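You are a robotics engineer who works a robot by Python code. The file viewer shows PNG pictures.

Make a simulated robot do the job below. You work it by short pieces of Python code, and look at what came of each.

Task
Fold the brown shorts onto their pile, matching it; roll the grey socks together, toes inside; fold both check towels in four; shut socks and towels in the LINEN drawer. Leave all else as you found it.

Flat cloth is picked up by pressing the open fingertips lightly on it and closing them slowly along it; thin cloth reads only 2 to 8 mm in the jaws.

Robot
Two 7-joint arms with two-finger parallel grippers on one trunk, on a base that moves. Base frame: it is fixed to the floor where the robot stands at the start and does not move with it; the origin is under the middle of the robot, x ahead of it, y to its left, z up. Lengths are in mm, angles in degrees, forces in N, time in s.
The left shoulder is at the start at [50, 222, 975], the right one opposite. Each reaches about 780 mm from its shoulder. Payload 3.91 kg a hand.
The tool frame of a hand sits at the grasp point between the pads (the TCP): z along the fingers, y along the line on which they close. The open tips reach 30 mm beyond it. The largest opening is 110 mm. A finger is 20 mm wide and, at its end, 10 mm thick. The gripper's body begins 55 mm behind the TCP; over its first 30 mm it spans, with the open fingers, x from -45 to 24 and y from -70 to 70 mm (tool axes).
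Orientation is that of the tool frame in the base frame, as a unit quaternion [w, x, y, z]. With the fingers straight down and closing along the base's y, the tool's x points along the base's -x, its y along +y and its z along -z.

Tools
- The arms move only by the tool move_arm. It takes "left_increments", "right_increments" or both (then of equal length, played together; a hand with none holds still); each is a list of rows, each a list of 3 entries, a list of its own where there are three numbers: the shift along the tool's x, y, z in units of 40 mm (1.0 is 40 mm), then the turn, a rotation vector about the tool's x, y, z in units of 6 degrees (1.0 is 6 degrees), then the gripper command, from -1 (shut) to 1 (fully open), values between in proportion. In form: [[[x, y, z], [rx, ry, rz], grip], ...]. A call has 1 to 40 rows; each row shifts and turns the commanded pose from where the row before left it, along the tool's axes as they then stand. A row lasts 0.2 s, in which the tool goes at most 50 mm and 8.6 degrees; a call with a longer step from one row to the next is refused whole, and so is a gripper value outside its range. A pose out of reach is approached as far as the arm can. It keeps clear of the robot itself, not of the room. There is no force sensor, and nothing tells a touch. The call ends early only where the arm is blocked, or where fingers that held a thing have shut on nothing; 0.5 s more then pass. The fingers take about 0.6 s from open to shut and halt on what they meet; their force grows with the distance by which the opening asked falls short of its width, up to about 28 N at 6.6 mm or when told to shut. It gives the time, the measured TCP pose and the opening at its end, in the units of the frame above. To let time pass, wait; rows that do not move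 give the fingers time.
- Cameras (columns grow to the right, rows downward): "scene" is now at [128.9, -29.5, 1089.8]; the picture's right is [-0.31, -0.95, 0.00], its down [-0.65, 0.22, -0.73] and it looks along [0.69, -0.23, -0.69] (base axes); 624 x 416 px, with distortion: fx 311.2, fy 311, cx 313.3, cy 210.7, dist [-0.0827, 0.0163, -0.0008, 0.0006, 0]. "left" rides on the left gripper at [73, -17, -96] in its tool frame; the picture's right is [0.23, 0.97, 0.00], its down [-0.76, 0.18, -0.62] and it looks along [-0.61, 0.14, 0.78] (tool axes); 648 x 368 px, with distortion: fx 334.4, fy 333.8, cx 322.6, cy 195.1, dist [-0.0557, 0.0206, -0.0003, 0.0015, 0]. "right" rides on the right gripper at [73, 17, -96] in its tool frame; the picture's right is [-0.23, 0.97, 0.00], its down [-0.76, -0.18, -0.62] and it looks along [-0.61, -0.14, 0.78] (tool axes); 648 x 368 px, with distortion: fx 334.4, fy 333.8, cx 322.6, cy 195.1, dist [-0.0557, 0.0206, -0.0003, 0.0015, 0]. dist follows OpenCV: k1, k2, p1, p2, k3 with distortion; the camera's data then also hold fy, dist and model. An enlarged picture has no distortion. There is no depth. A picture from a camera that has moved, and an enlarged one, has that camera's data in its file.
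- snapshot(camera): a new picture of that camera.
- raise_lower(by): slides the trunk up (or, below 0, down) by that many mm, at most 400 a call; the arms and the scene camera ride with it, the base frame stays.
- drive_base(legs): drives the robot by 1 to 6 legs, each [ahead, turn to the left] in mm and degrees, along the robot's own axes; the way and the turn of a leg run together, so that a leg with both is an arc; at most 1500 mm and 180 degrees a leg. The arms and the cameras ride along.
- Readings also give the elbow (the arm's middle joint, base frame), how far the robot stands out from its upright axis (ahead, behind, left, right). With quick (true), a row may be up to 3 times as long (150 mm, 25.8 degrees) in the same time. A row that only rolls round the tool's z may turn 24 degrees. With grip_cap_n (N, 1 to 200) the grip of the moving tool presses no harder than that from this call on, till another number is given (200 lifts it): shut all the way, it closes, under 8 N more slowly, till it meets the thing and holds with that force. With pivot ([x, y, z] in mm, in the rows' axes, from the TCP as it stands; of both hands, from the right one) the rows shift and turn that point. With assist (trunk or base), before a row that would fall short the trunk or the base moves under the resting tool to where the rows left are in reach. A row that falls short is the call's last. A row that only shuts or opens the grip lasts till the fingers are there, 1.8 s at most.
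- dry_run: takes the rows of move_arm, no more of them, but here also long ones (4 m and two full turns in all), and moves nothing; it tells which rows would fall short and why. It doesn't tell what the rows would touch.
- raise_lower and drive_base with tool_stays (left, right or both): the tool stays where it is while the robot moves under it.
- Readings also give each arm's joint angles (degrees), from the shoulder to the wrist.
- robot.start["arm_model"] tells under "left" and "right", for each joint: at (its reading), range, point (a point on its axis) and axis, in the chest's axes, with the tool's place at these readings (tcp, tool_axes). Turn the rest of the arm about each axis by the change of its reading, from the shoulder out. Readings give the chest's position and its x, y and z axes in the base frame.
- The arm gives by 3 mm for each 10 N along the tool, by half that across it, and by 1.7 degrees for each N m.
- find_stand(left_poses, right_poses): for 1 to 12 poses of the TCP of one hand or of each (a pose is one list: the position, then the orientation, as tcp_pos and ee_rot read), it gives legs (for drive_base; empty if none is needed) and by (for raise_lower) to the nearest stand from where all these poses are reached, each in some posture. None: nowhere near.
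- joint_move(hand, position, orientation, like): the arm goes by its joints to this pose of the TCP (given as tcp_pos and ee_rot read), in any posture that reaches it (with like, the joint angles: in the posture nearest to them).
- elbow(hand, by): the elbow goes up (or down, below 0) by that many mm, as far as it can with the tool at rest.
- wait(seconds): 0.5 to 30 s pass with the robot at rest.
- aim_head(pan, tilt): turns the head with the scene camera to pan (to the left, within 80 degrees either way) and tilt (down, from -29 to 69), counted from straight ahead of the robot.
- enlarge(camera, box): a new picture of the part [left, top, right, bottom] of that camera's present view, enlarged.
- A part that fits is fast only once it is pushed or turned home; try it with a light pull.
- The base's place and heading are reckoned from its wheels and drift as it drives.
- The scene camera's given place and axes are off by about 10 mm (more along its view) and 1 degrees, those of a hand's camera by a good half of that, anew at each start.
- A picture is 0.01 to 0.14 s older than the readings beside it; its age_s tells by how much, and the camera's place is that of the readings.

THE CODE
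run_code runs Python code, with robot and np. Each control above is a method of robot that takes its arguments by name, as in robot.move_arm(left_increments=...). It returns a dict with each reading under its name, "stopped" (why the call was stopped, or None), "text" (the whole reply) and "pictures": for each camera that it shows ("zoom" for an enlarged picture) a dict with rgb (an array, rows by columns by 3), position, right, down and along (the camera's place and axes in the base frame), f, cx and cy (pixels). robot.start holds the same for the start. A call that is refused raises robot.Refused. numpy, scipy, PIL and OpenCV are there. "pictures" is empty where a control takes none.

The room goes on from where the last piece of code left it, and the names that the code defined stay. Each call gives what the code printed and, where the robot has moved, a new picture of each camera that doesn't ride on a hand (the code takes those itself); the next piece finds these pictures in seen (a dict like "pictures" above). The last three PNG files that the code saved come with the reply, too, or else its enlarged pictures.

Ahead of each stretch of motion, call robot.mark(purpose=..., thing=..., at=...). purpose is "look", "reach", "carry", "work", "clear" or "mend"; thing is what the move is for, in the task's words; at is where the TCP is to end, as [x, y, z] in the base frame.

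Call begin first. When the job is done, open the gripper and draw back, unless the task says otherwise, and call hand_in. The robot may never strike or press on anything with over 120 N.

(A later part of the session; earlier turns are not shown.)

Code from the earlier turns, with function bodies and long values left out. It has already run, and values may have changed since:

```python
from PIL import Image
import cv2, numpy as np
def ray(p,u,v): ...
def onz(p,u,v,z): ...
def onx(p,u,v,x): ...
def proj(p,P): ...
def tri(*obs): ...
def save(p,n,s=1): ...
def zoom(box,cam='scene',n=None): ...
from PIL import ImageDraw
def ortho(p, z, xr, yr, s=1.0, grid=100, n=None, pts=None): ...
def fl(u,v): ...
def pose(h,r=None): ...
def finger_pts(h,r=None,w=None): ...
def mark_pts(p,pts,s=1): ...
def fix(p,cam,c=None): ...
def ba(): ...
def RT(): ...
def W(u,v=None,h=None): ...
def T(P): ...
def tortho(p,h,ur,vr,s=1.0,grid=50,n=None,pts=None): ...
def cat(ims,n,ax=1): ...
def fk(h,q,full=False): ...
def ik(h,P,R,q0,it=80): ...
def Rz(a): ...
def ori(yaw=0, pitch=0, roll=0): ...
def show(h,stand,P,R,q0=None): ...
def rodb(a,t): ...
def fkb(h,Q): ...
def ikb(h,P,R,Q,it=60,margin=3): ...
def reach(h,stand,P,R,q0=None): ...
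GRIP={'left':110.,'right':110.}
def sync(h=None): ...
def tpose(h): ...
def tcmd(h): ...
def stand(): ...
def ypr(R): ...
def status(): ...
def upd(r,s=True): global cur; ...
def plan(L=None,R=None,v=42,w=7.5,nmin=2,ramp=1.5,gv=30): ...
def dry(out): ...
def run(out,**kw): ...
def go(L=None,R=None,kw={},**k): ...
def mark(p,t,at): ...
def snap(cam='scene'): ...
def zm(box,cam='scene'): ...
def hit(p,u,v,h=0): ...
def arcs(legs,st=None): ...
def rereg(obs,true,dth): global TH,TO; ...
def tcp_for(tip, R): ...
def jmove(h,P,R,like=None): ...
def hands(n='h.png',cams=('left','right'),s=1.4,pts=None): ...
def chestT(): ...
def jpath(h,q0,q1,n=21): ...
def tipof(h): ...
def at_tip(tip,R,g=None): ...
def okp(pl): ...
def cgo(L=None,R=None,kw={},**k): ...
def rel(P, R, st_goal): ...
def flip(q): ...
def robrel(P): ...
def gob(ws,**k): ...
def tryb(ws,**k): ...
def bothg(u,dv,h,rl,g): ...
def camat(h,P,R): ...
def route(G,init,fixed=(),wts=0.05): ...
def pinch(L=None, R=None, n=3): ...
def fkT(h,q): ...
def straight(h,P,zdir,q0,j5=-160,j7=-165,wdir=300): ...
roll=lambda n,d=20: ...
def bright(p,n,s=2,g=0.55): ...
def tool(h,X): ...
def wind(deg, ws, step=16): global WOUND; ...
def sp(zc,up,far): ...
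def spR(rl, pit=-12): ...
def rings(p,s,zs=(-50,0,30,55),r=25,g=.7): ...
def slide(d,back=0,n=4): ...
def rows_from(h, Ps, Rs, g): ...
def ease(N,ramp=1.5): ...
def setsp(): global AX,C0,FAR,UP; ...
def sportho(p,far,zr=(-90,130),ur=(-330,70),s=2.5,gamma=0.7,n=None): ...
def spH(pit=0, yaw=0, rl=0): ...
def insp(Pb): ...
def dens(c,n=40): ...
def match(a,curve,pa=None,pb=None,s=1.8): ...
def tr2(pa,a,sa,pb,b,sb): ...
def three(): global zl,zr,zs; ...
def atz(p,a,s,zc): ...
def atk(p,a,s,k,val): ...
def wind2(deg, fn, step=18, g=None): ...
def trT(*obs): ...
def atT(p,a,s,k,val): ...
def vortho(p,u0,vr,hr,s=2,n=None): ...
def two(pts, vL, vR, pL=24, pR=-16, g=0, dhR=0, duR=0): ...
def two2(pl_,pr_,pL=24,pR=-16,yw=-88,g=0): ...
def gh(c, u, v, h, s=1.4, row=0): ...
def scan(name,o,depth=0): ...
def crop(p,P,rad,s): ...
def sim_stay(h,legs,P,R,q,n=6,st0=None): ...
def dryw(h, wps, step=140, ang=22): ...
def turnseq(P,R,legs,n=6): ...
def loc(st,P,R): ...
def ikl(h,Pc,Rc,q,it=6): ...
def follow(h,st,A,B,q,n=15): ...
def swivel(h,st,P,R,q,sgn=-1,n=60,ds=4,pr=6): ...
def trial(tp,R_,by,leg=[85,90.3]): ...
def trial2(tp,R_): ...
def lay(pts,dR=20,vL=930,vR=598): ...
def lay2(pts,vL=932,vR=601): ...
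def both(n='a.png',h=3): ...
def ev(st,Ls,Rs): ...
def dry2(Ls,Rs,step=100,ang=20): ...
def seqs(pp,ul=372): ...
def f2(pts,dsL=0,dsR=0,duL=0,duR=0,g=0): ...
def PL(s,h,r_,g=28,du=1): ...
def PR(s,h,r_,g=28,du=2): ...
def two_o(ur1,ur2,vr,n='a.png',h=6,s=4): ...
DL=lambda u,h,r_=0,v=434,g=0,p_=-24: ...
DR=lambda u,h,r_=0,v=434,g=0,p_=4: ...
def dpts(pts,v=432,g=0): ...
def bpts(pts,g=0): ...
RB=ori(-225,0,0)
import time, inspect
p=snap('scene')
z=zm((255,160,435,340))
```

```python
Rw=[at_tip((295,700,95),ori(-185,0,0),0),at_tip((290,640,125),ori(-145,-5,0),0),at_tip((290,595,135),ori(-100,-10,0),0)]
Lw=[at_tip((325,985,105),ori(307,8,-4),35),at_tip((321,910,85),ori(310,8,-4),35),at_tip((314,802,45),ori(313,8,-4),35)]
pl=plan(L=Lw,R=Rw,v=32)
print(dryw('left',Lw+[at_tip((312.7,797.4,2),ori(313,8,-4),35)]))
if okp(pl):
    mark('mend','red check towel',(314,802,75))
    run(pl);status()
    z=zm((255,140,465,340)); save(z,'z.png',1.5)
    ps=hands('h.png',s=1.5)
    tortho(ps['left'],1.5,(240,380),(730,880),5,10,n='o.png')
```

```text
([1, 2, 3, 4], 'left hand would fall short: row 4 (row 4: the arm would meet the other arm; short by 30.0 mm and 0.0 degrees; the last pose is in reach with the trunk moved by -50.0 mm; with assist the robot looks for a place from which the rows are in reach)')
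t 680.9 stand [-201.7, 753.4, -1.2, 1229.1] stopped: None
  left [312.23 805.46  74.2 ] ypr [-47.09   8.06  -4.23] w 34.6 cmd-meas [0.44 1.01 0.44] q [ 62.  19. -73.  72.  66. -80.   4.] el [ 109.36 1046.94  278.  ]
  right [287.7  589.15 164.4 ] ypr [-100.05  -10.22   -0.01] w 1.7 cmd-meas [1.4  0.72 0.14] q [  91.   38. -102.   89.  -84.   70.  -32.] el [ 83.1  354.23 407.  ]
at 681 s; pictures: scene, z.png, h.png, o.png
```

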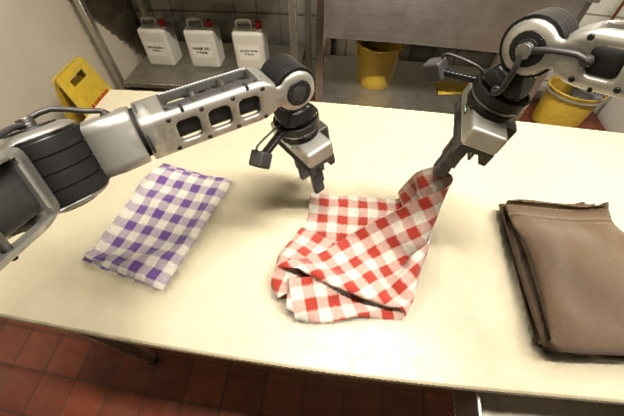

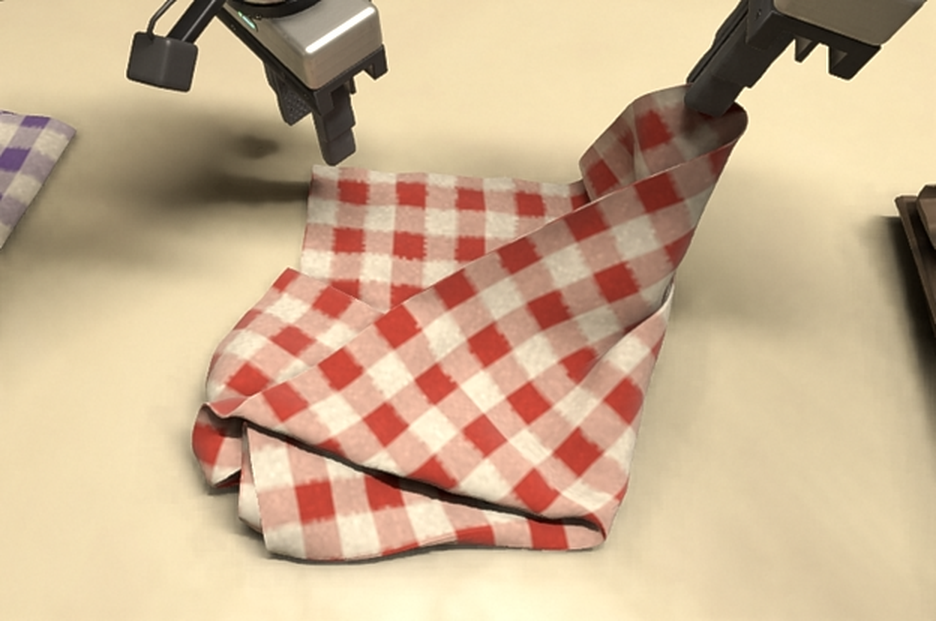

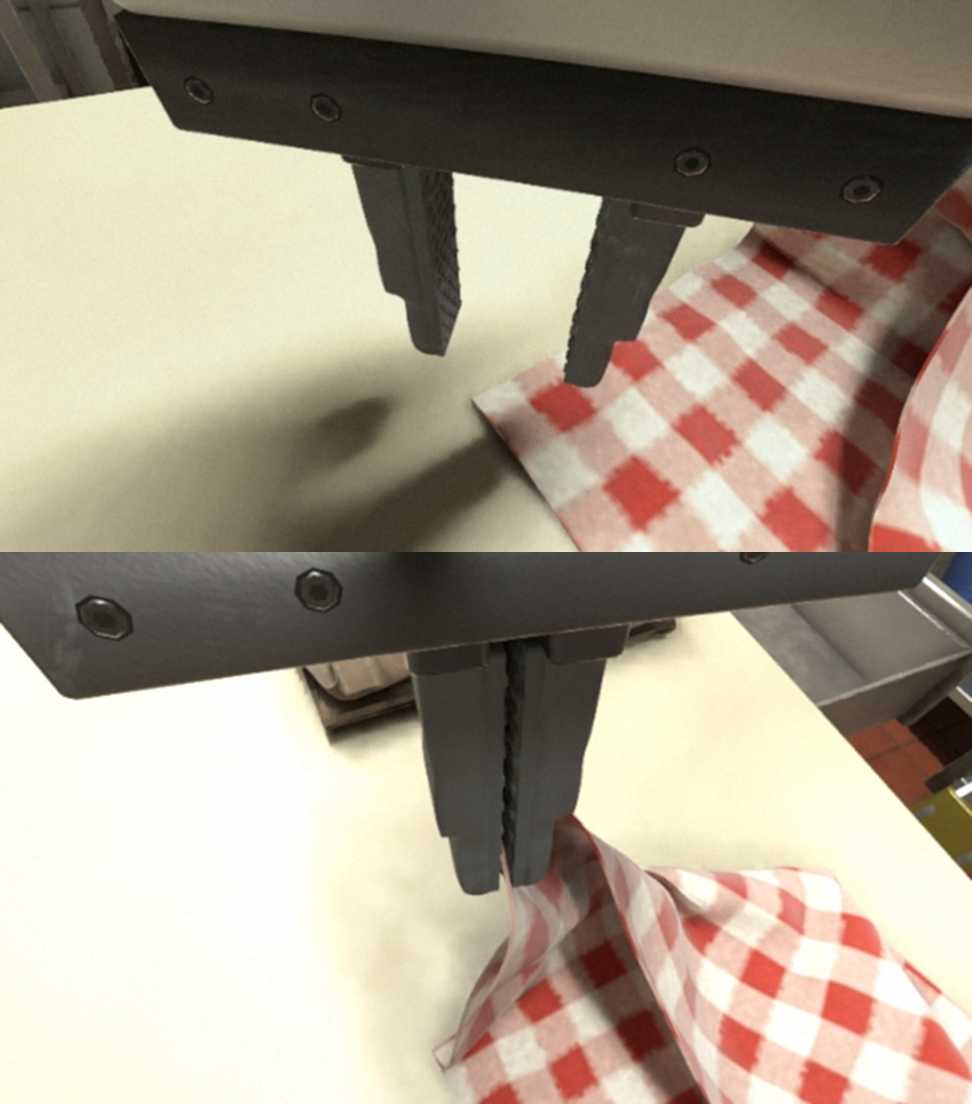

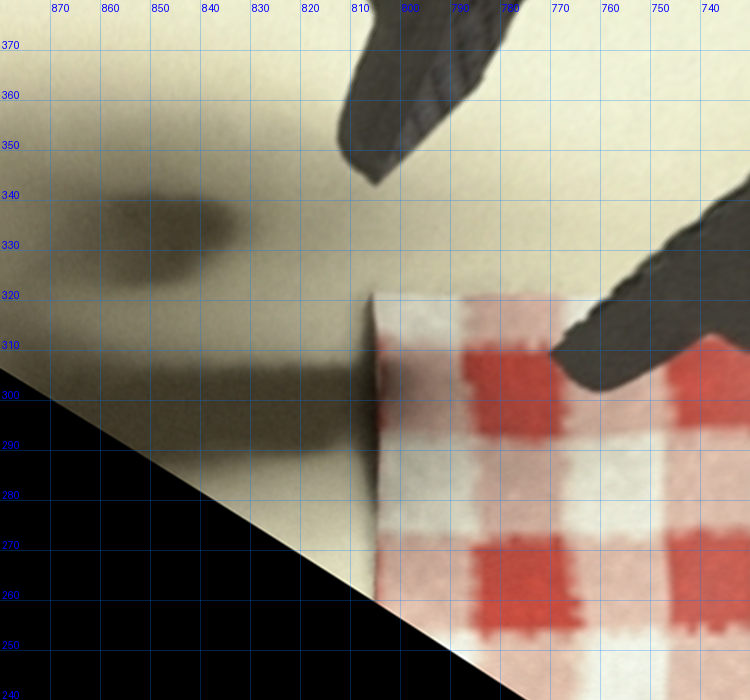

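```python
D=np.array([321.5,805.5,0]);b=np.array([-np.sqrt(.5),-np.sqrt(.5),0])
c=D+12.5*b+[0,0,2.3]
pl=plan(L=[at_tip(c+[0,0,14],ori(314,8,-4),35),at_tip(c,ori(314,8,-4),35)],v=[22,12])
if okp(pl):
    mark('mend','red check towel',c+[0,0,30])
    run(pl)
    status();print(tipof('left'))
    pinch(L=12*b,n=4);status()
    ps=hands('h.png',cams=('left',),s=1.8)
```

```text
t 682.5 stand [-201.7, 753.4, -1.2, 1229.1] stopped: None
  left [310.81 800.93  32.8 ] ypr [-46.22   7.98  -4.19] w 34.6 cmd-meas [ 0.44  0.17 -0.86] q [ 58.  16. -74.  67.  64. -76.   3.] el [ 103.63 1033.71  261.  ]
  right [287.52 589.02 164.6 ] ypr [-100.05  -10.22   -0.01] w 1.7 cmd-meas [ 1.58  0.85 -0.06] q [  91.   38. -102.   89.  -84.   70.  -32.] el [ 83.1  354.23 408.  ]
[312.13 796.42   3.17]
t 683.8 stand [-201.7, 753.4, -1.2, 1229.1] stopped: None
  left [302.5  791.81  32.3 ] ypr [-46.14   8.07  -3.88] w 1.7 cmd-meas [ 0.27  0.81 -0.36] q [ 58.  16. -74.  69.  62. -76.   5.] el [ 101.84 1032.37  259.  ]
  right [287.93 588.99 164.5 ] ypr [-100.05  -10.22   -0.01] w 1.7 cmd-meas [1.17 0.88 0.04] q [  91.   38. -102.   89.  -84.   70.  -32.] el [ 84.09 354.41 407.  ]
at 684 s; pictures: scene, h.png
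```

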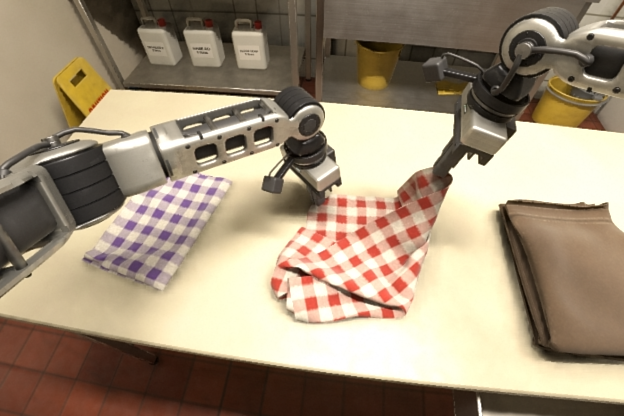

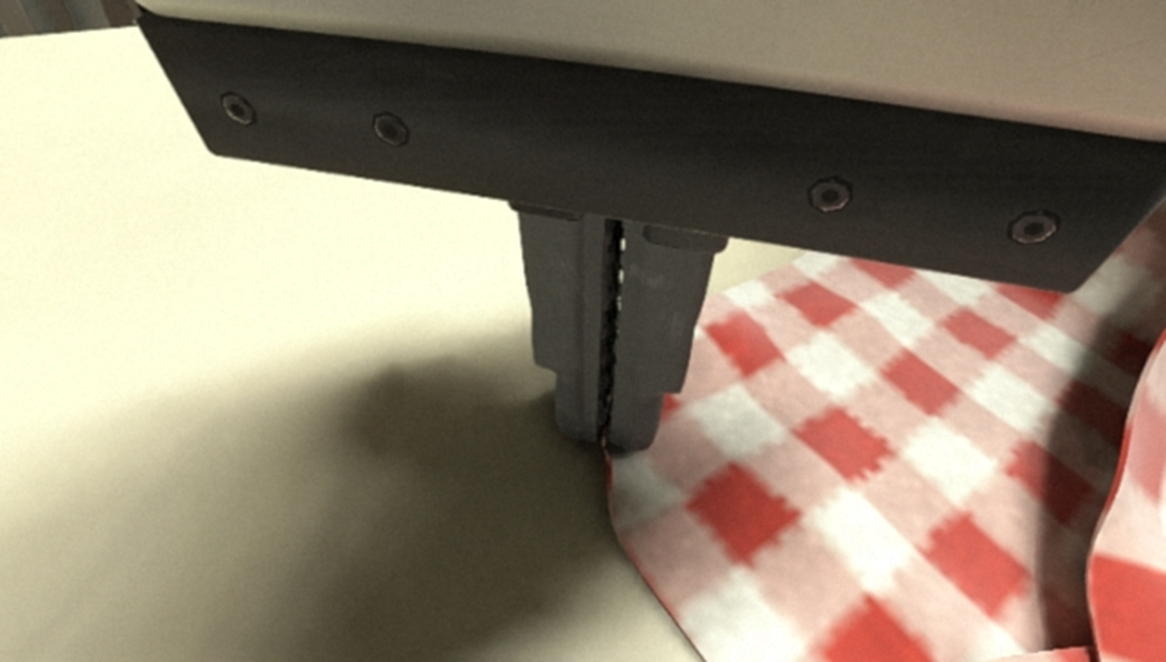

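```python
Lw=[at_tip((303,800,60),ori(-52,10,0),0),at_tip((300,845,160),ori(-70,16,4),0),at_tip((310,895,280),ori(-84,24,10),0),at_tip((355,918,410),ori(-88,30,18),0),at_tip((415,922,505),ori(-88,32,24),0)]
Rw=[at_tip((290,597,150),ori(-98,-11,0),0),at_tip((294,600,200),ori(-94,-13,4),0),at_tip((310,601,285),ori(-90,-16,10),0),at_tip((355,601,410),ori(-90,-16,18),0),at_tip((415,601,505),ori(-90,-16,24),0)]
pl=plan(L=Lw,R=Rw,v=32)
print(len(pl['left'][0]))
if okp(pl):
    mark('mend','red check towel',(415,760,530))
    run(pl);status()
    p=snap('scene');save(p,'a.png',2)
    ps=hands('h.png',s=1.5)
```

```text
19
t 688.1 stand [-201.7, 753.4, -1.3, 1229.3] stopped: None
  left [403.72 936.31 527.8 ] ypr [-88.24  31.72  23.81] w 1.7 cmd-meas [0.38 1.22 0.44] q [105.  25. -51.  45.  88. -98. -68.] el [ 117.45 1080.92  492.  ]
  right [402.54 591.3  530.6 ] ypr [-89.9  -16.23  23.82] w 1.7 cmd-meas [0.73 1.43 0.74] q [119.  17. -84.  39. -77.  92. -68.] el [ 94.22 455.83 551.  ]
at 689 s; pictures: scene, a.png, h.png
```

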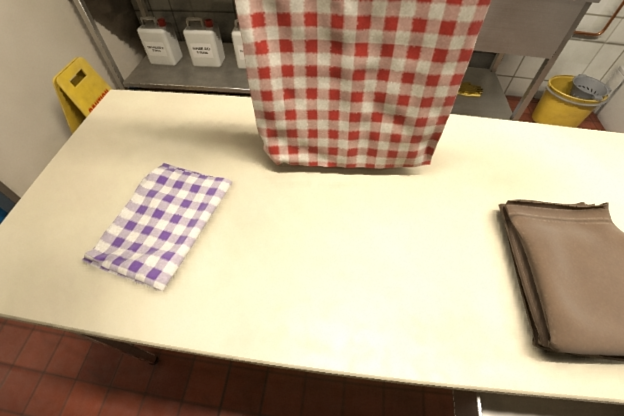

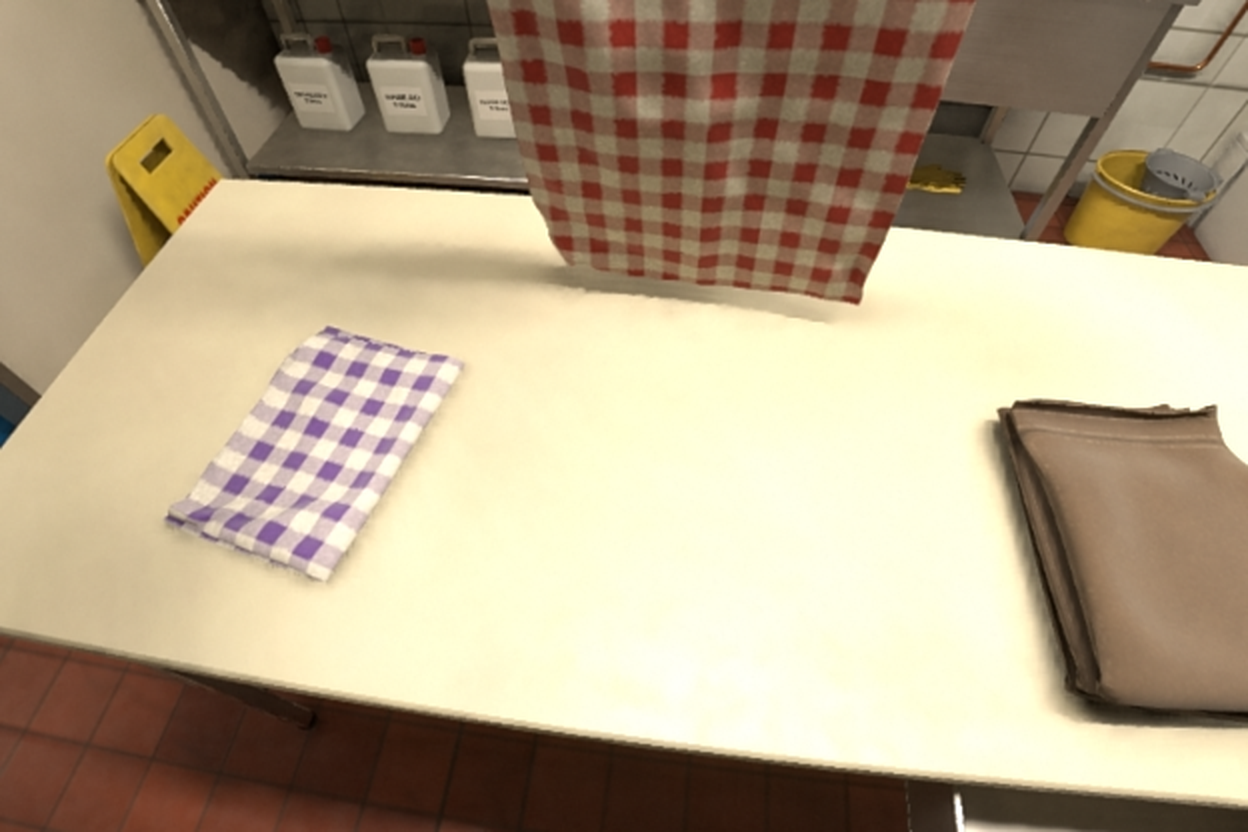

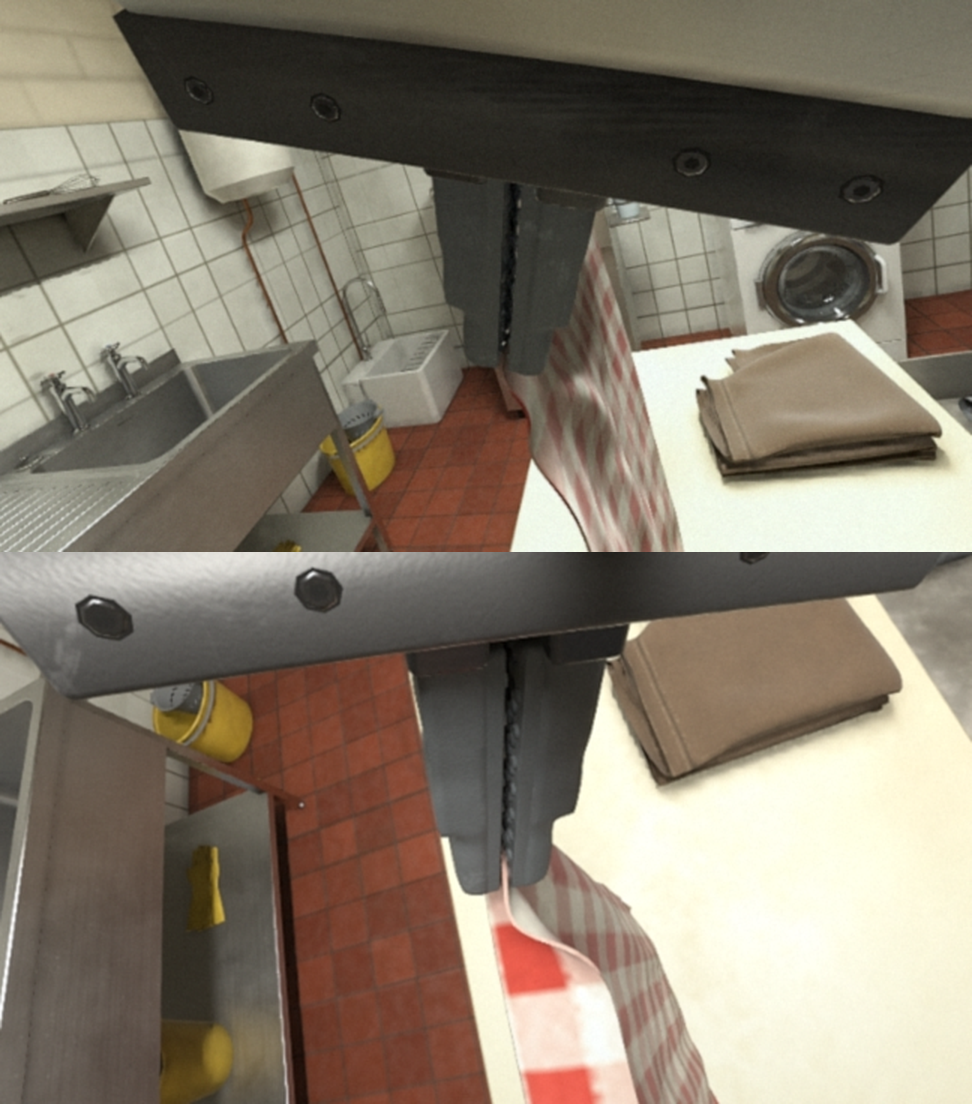

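```python
time.sleep(2)
z=zm((235,60,475,200)); save(z,'z.png',1.4)
print(z['rgb'].shape)
pr=snap('right');pl_=snap('left')
a=Image.fromarray(pr['rgb'][::-1,::-1]);b_=Image.fromarray(pl_['rgb'][::-1,::-1])
status()
def vortho(p,u,vr,hr,s=2,grid=20,n=None):
    vs=np.arange(vr[1],vr[0],-1/s);hs=np.arange(hr[1],hr[0],-1/s)
    H,V=np.meshgrid(hs,vs,indexing='ij')
    P=W(np.stack([np.full(H.size,u),V.ravel(),H.ravel()],1));uv=proj(p,P).astype(np.float32)
    im=Image.fromarray(cv2.remap(p['rgb'],uv[:,0].reshape(H.shape),uv[:,1].reshape(H.shape),cv2.INTER_CUBIC));d=ImageDraw.Draw(im,'RGBA')
    for x in range(int(np.ceil(hr[0]/grid))*grid,int(hr[1]),grid):
        y=(hr[1]-x)*s;d.line([(0,y),(im.width,y)],fill=(0,120,255,70));d.text((2,y-11),str(x),fill=(0,0,255,255))
    for y in range(int(np.ceil(vr[0]/grid))*grid,int(vr[1]),grid):
        x=(vr[1]-y)*s;d.line([(x,0),(x,im.height)],fill=(0,120,255,70));d.text((x+2,2),str(y),fill=(0,0,255,255))
    if n: im.save(n)
    return im
vortho(snap('scene'),418,(540,1000),(-40,320),2.4,20,n='o.png')
```

```text
(414, 624, 3)
t 688.1 stand [-201.7, 753.4, -1.3, 1229.3] stopped: None
  left [403.72 936.31 527.8 ] ypr [-88.24  31.72  23.81] w 1.7 cmd-meas [0.38 1.22 0.44] q [105.  25. -51.  45.  88. -98. -68.] el [ 117.45 1080.92  492.  ]
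  right [402.54 591.3  530.6 ] ypr [-89.9  -16.23  23.82] w 1.7 cmd-meas [0.73 1.43 0.74] q [119.  17. -84.  39. -77.  92. -68.] el [ 94.22 455.83 551.  ]
at 692 s; pictures: z.png, o.png
```

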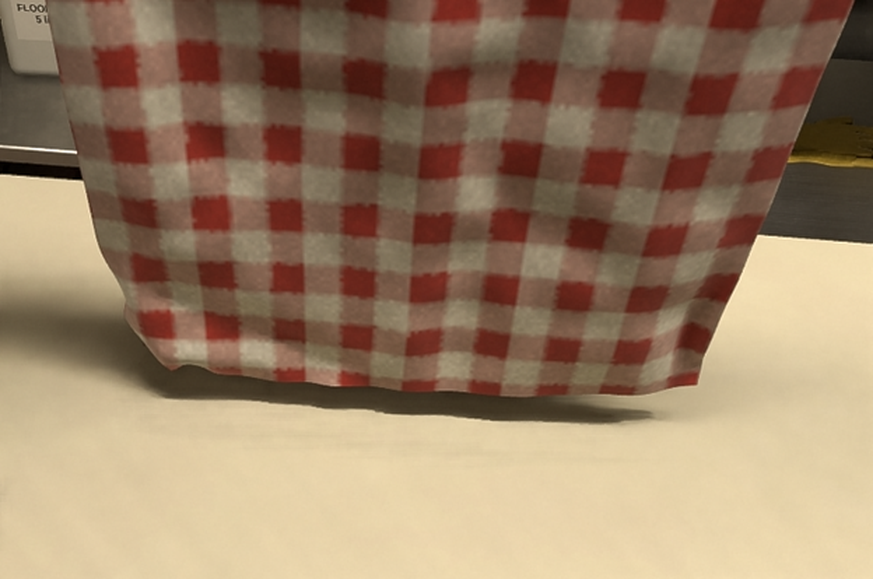

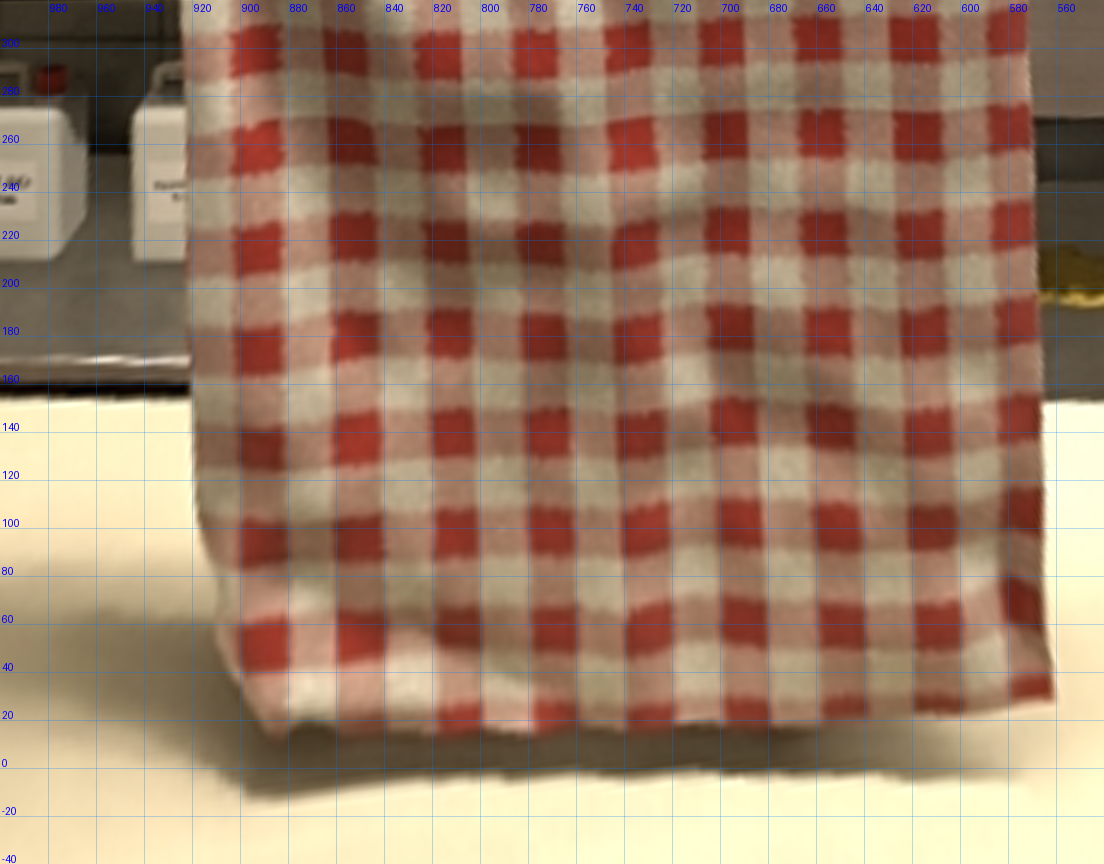

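```python
z=zm((250,95,340,160)); save(z,'z.png',1.6)
z2=zm((390,110,470,170)); save(z2,'z2.png',1.2)
```

```text
at 693 s; pictures: z.png, z2.png
```

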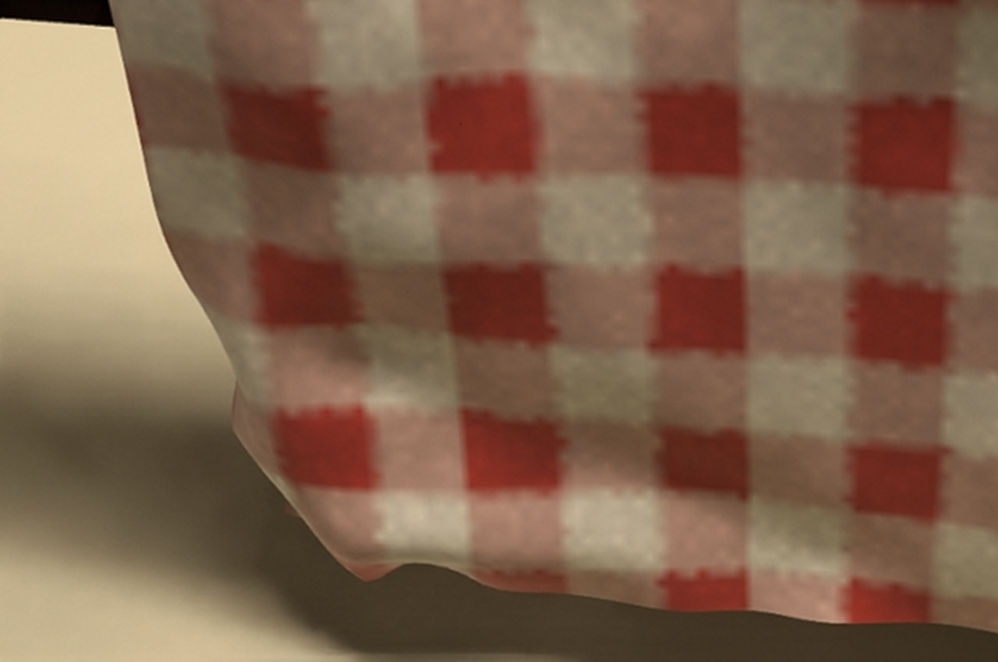

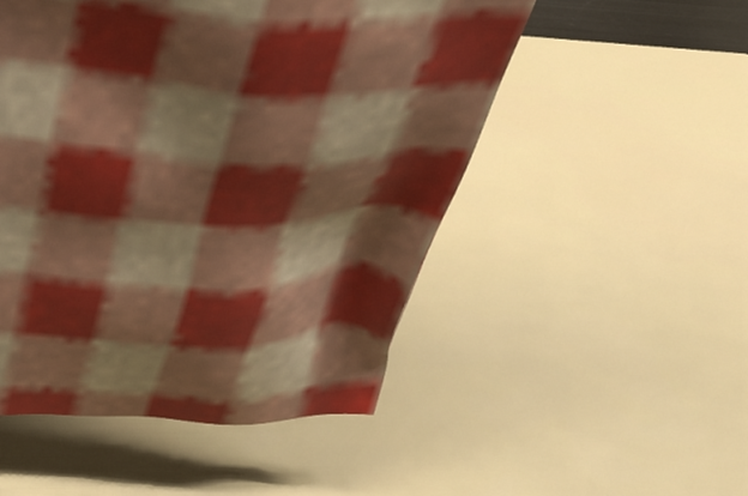

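```python
pts=[(418,506,24,32),(402,497,24,32),(372,485,24,31),(338,461,24,30),(288,411,22,28),(222,343,16,26),(172,293,8,24),(146,256,2,24)]
pl=plan(**lay(pts,dR=9,vL=929,vR=605),v=[8,14,20,26,30,30,30,24])
print(len(pl['left'][0]))
if okp(pl):
    mark('work','red check towel',(146,767,280))
    run(pl);status()
    p=snap('scene');save(p,'a.png',2)
    ps=hands('h.png',s=1.5)
    tortho(p,2,(80,450),(500,1020),2,20,n='c.png')
```

```text
17
t 696.9 stand [-201.7, 753.4, -1.2, 1228.7] stopped: None
  left [143.7  940.14 282.8 ] ypr [-88.01  23.99   2.17] w 1.7 cmd-meas [0.92 1.02 0.59] q [ 66.  68. -52. 129. 102. -85. -28.] el [ -24.32 1241.27  368.  ]
  right [144.04 595.71 276.  ] ypr [-89.8  -16.01   2.04] w 1.7 cmd-meas [ 0.95  1.02 -0.18] q [104.  58. -95. 126. -75.  76. -24.] el [  8.25 284.82 450.  ]
at 698 s; pictures: scene, a.png, h.png, c.png
```

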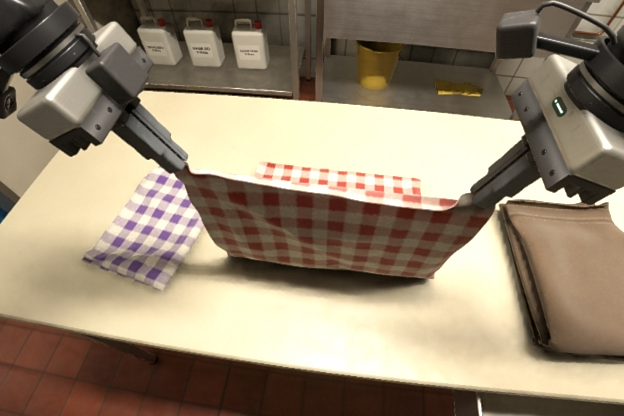

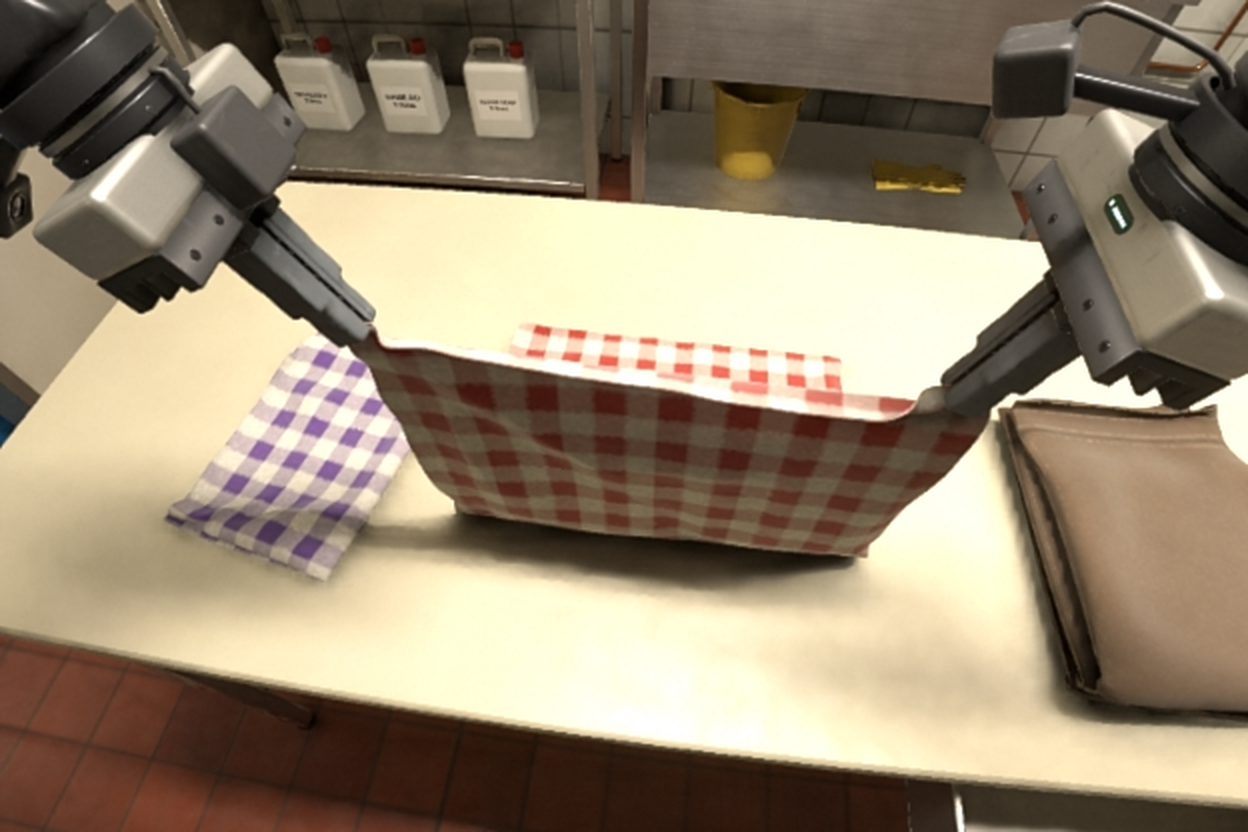

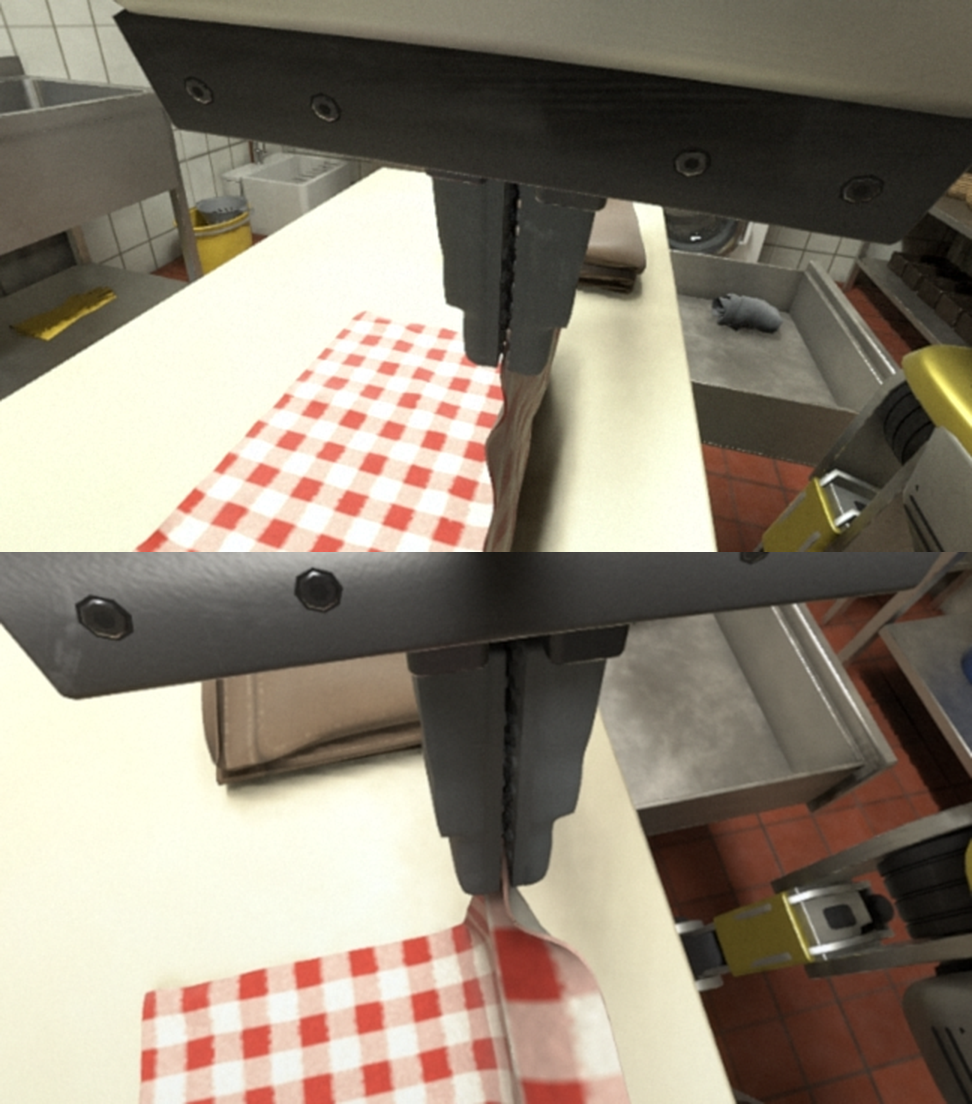

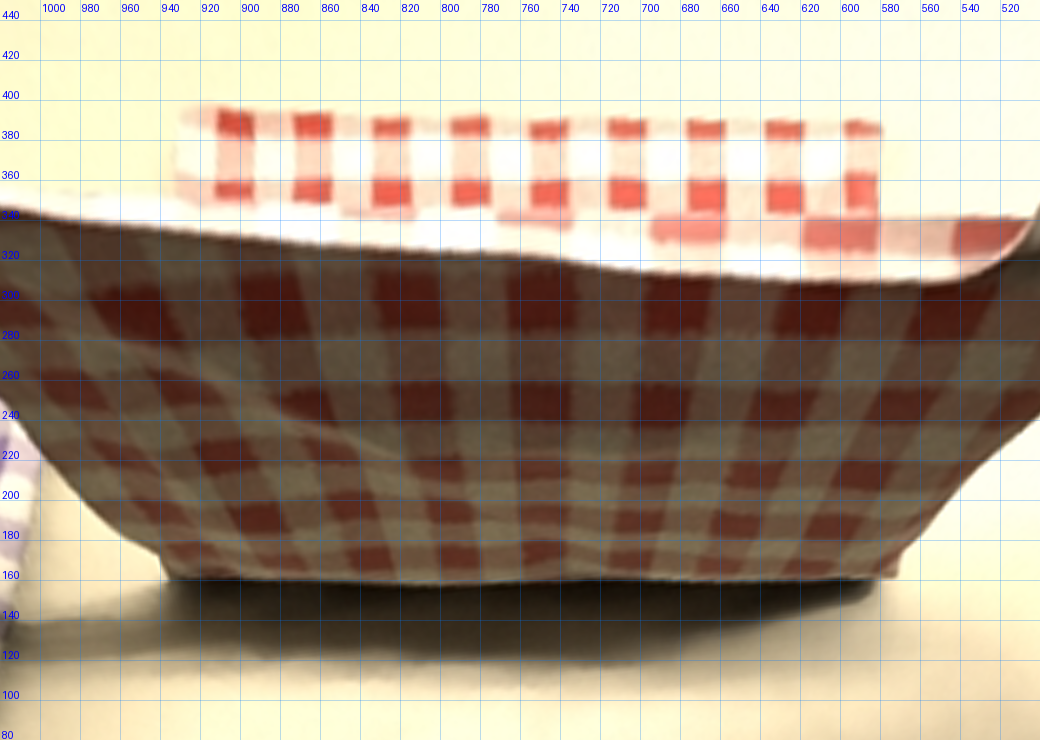

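```python
z=zm((235,140,315,195)); save(z,'z.png',1.3)
z2=zm((380,155,450,205))
pr=snap('right')
a=tortho(z,1.5,(330,420),(860,980),4,10);b=tortho(z2,1.5,(330,420),(540,660),4,10)
im=Image.new('RGB',(a.width*2,a.height));im.paste(a,(0,0));im.paste(b,(a.width,0));im.save('o.png')
tortho(pr,1.5,(130,420),(540,680),3,10,n='c.png')
```

```text
at 698 s; pictures: z.png, o.png, c.png
```

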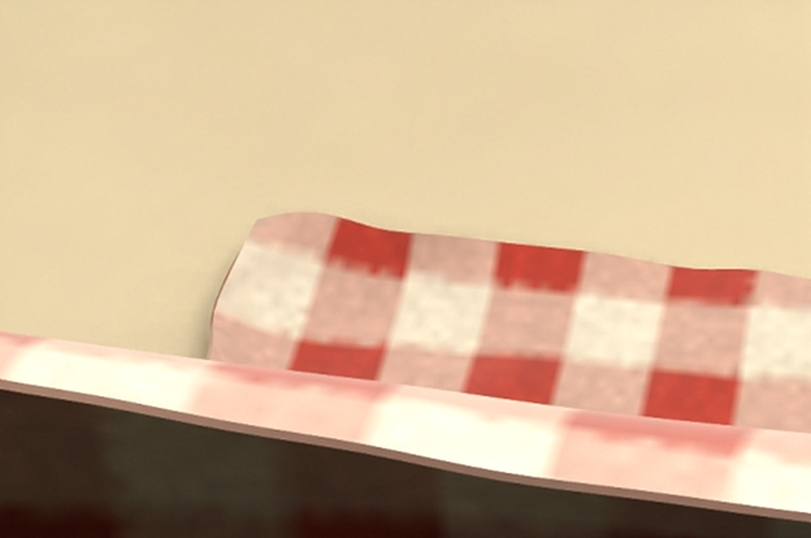

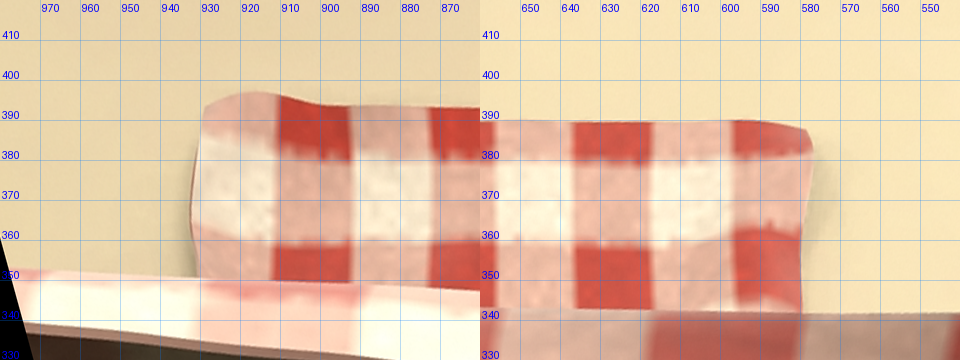

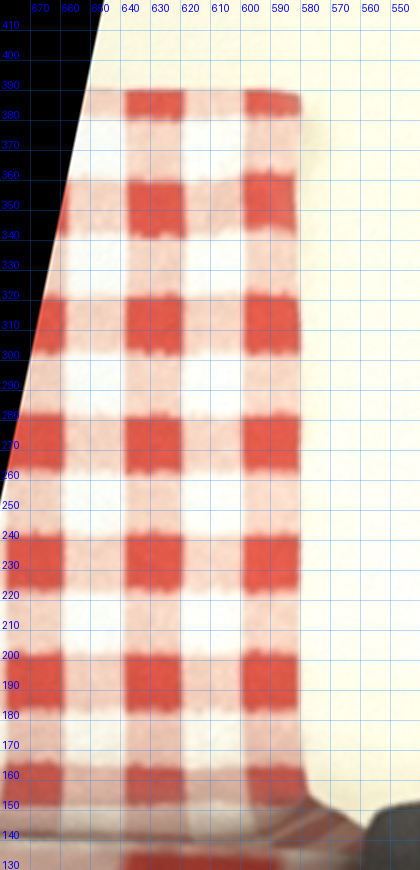

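```python
print(pts)
def lay3(pts): return dict(L=[at_tip((u,vL,h),ori(-88,24,r_),0) for u,h,r_,du,dh,vL,vR in pts],R=[at_tip((u-du,vR,h-dh),ori(-90,-16,r_),0) for u,h,r_,du,dh,vL,vR in pts])
p1=[(200,230,-3,2,8,928,602),(258,188,-8,4,6,927,599),(308,138,-12,5,4,927,597)]
pl=plan(**lay3(p1),v=26)
if okp(pl):
    mark('work','red check towel',(383,762,40))
    run(pl)
    r=robot.raise_lower(by=-110,tool_stays='both');upd(r,True);GRIP['left']=GRIP['right']=0
    status();print(tipof('left'),tipof('right'))
    p=snap('scene');save(p,'a.png',2)
    ps=hands('h.png',s=1.5)
    tortho(ps['right'],1.5,(130,420),(540,680),3,10,n='c.png')
```

```text
[(418, 506, 24, 32), (402, 497, 24, 32), (372, 485, 24, 31), (338, 461, 24, 30), (288, 411, 22, 28), (222, 343, 16, 26), (172, 293, 8, 24), (146, 256, 2, 24)]
t 702.5 stand [-201.7, 753.4, -1.2, 1122.1] stopped: None
  left [312.72 937.75 164.4 ] ypr [-88.28  24.16 -11.75] w 1.7 cmd-meas [0. 0. 0.] q [  77.   38.  -60.   72.  100. -102.  -49.] el [  95.96 1138.01  257.  ]
  right [308.18 588.28 162.2 ] ypr [-90.19 -16.16 -11.85] w 1.7 cmd-meas [0. 0. 0.] q [ 97.  32. -95.  69. -64.  91. -52.] el [100.31 382.75 334.  ]
[307.51 925.31 137.6 ] [302.29 596.65 134.  ]
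at 703 s; pictures: scene, a.png, h.png, c.png
```

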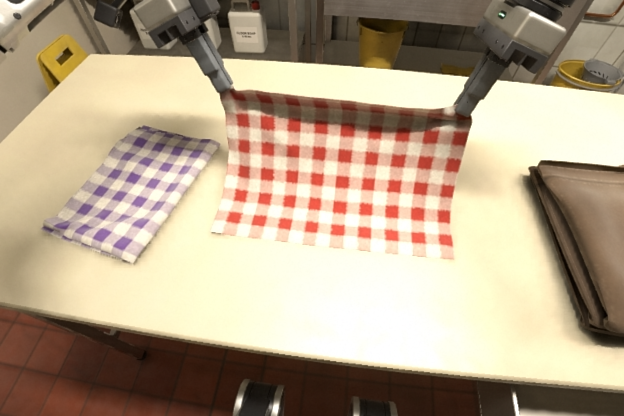

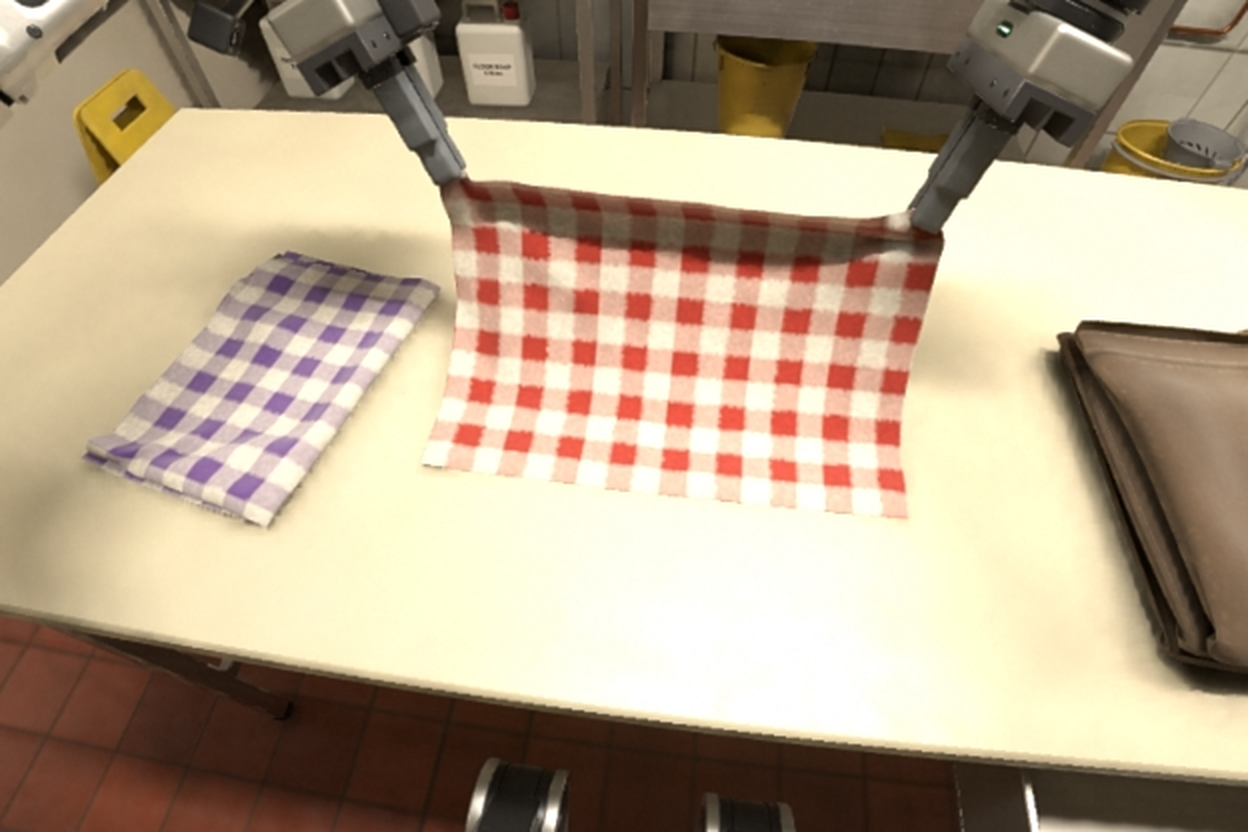

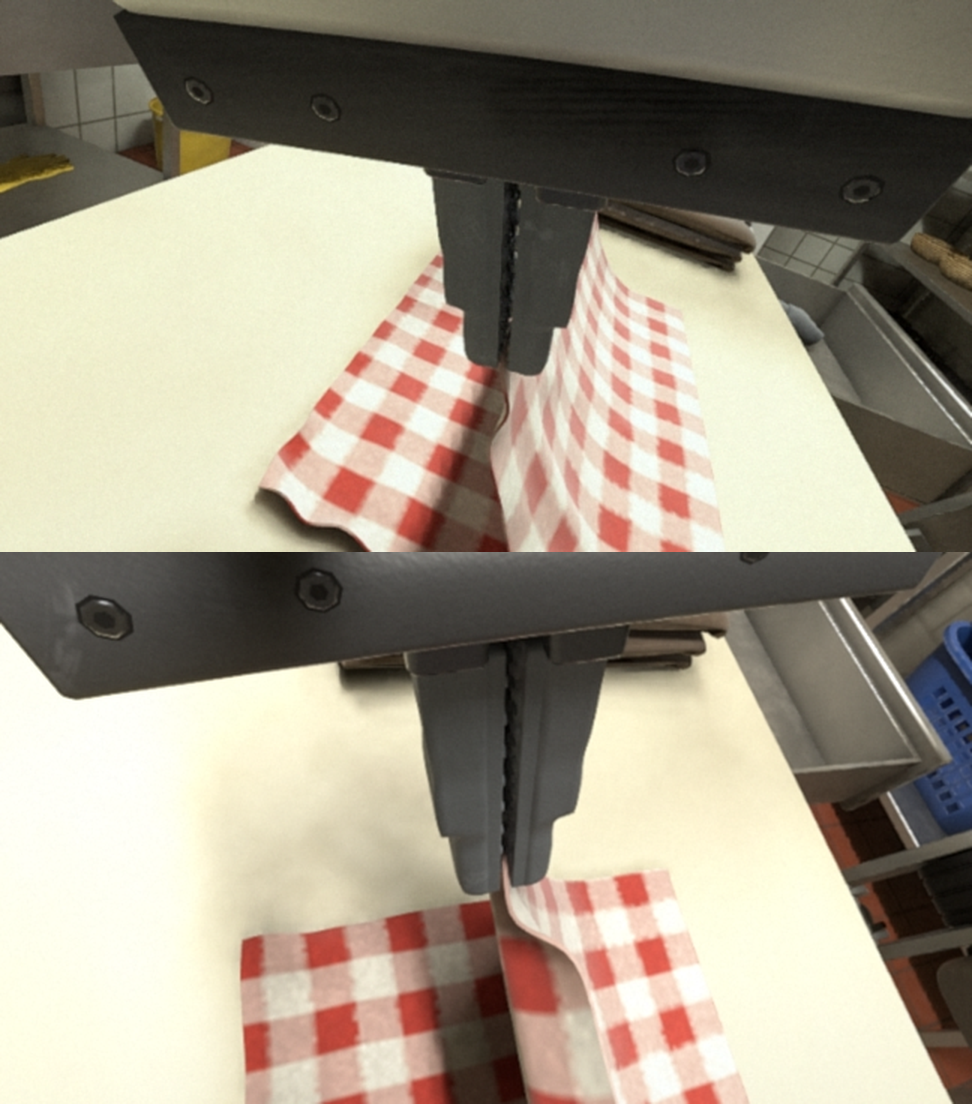

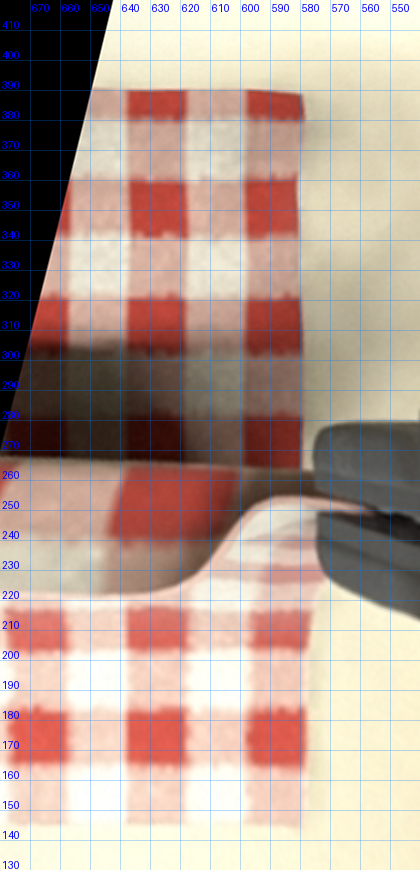

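```python
p2=[(334,90,-16,6,2,927,596),(363,43,-22,6,0,927,596),(382,13,-26,6,0,927,596)]
pl=plan(**lay3(p2),v=[22,20,16])
if okp(pl):
    run(pl);status();print(tipof('left'),tipof('right'))
    p=snap('scene');save(p,'a.png',2)
    ps=hands('h.png',s=1.5)
    tortho(p,3,(100,450),(540,1000),2.4,20,n='c.png')
```

```text
DRY: left hand would fall short: row 7, 8, 9, 10 (row 7: the arm is stretched; short by 7.0 mm and 1.0 degrees; no clear posture reaches the last pose from here; it does with the base 100.0 mm ahead and 0.0 to the left; it does with the tool turned by [1.0, -28.0, 11.0] degrees about the base axes; with assist the robot looks for a place from which the rows are in reach)
right hand would fall short: row 7, 8, 9, 10 (row 7: joint 4 at its end (1 is at the shoulder); short by 15.0 mm and 2.0 degrees; no clear posture reaches the last pose from here; it does with the base 100.0 mm ahead and 0.0 to the left; it does with the tool turned by [-9.0, -28.0, -7.0] degrees about the base axes; with assist the robot looks for a place from which the rows are in reach)
at 703 s; pictures: scene
```

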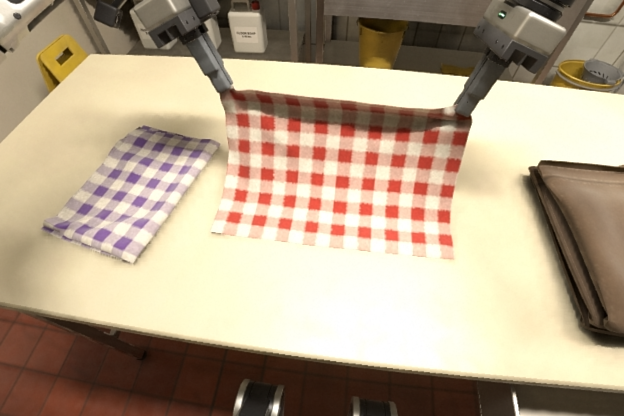

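```python
for rr in (-16,-13,-10,-6):
    p2=[(334,90,-12,6,2,927,596),(363,43,(rr-12)/2,6,0,927,596),(382,13,rr,6,0,927,596)]
    pl=plan(**lay3(p2),v=[22,20,16]);print(rr,dry(pl)['text'][:260])
```

```text
-16 left hand would fall short: row 10 (row 10: joint 4 at its end (1 is at the shoulder); short by 6.0 mm and 0.0 degrees; the last pose is in reach with the trunk moved by -50.0 mm; with assist the robot looks for a place from which the rows are in reach)
right 
-13 every row is in reach
-10 every row is in reach
-6 every row is in reach
at 703 s; pictures: scene
```

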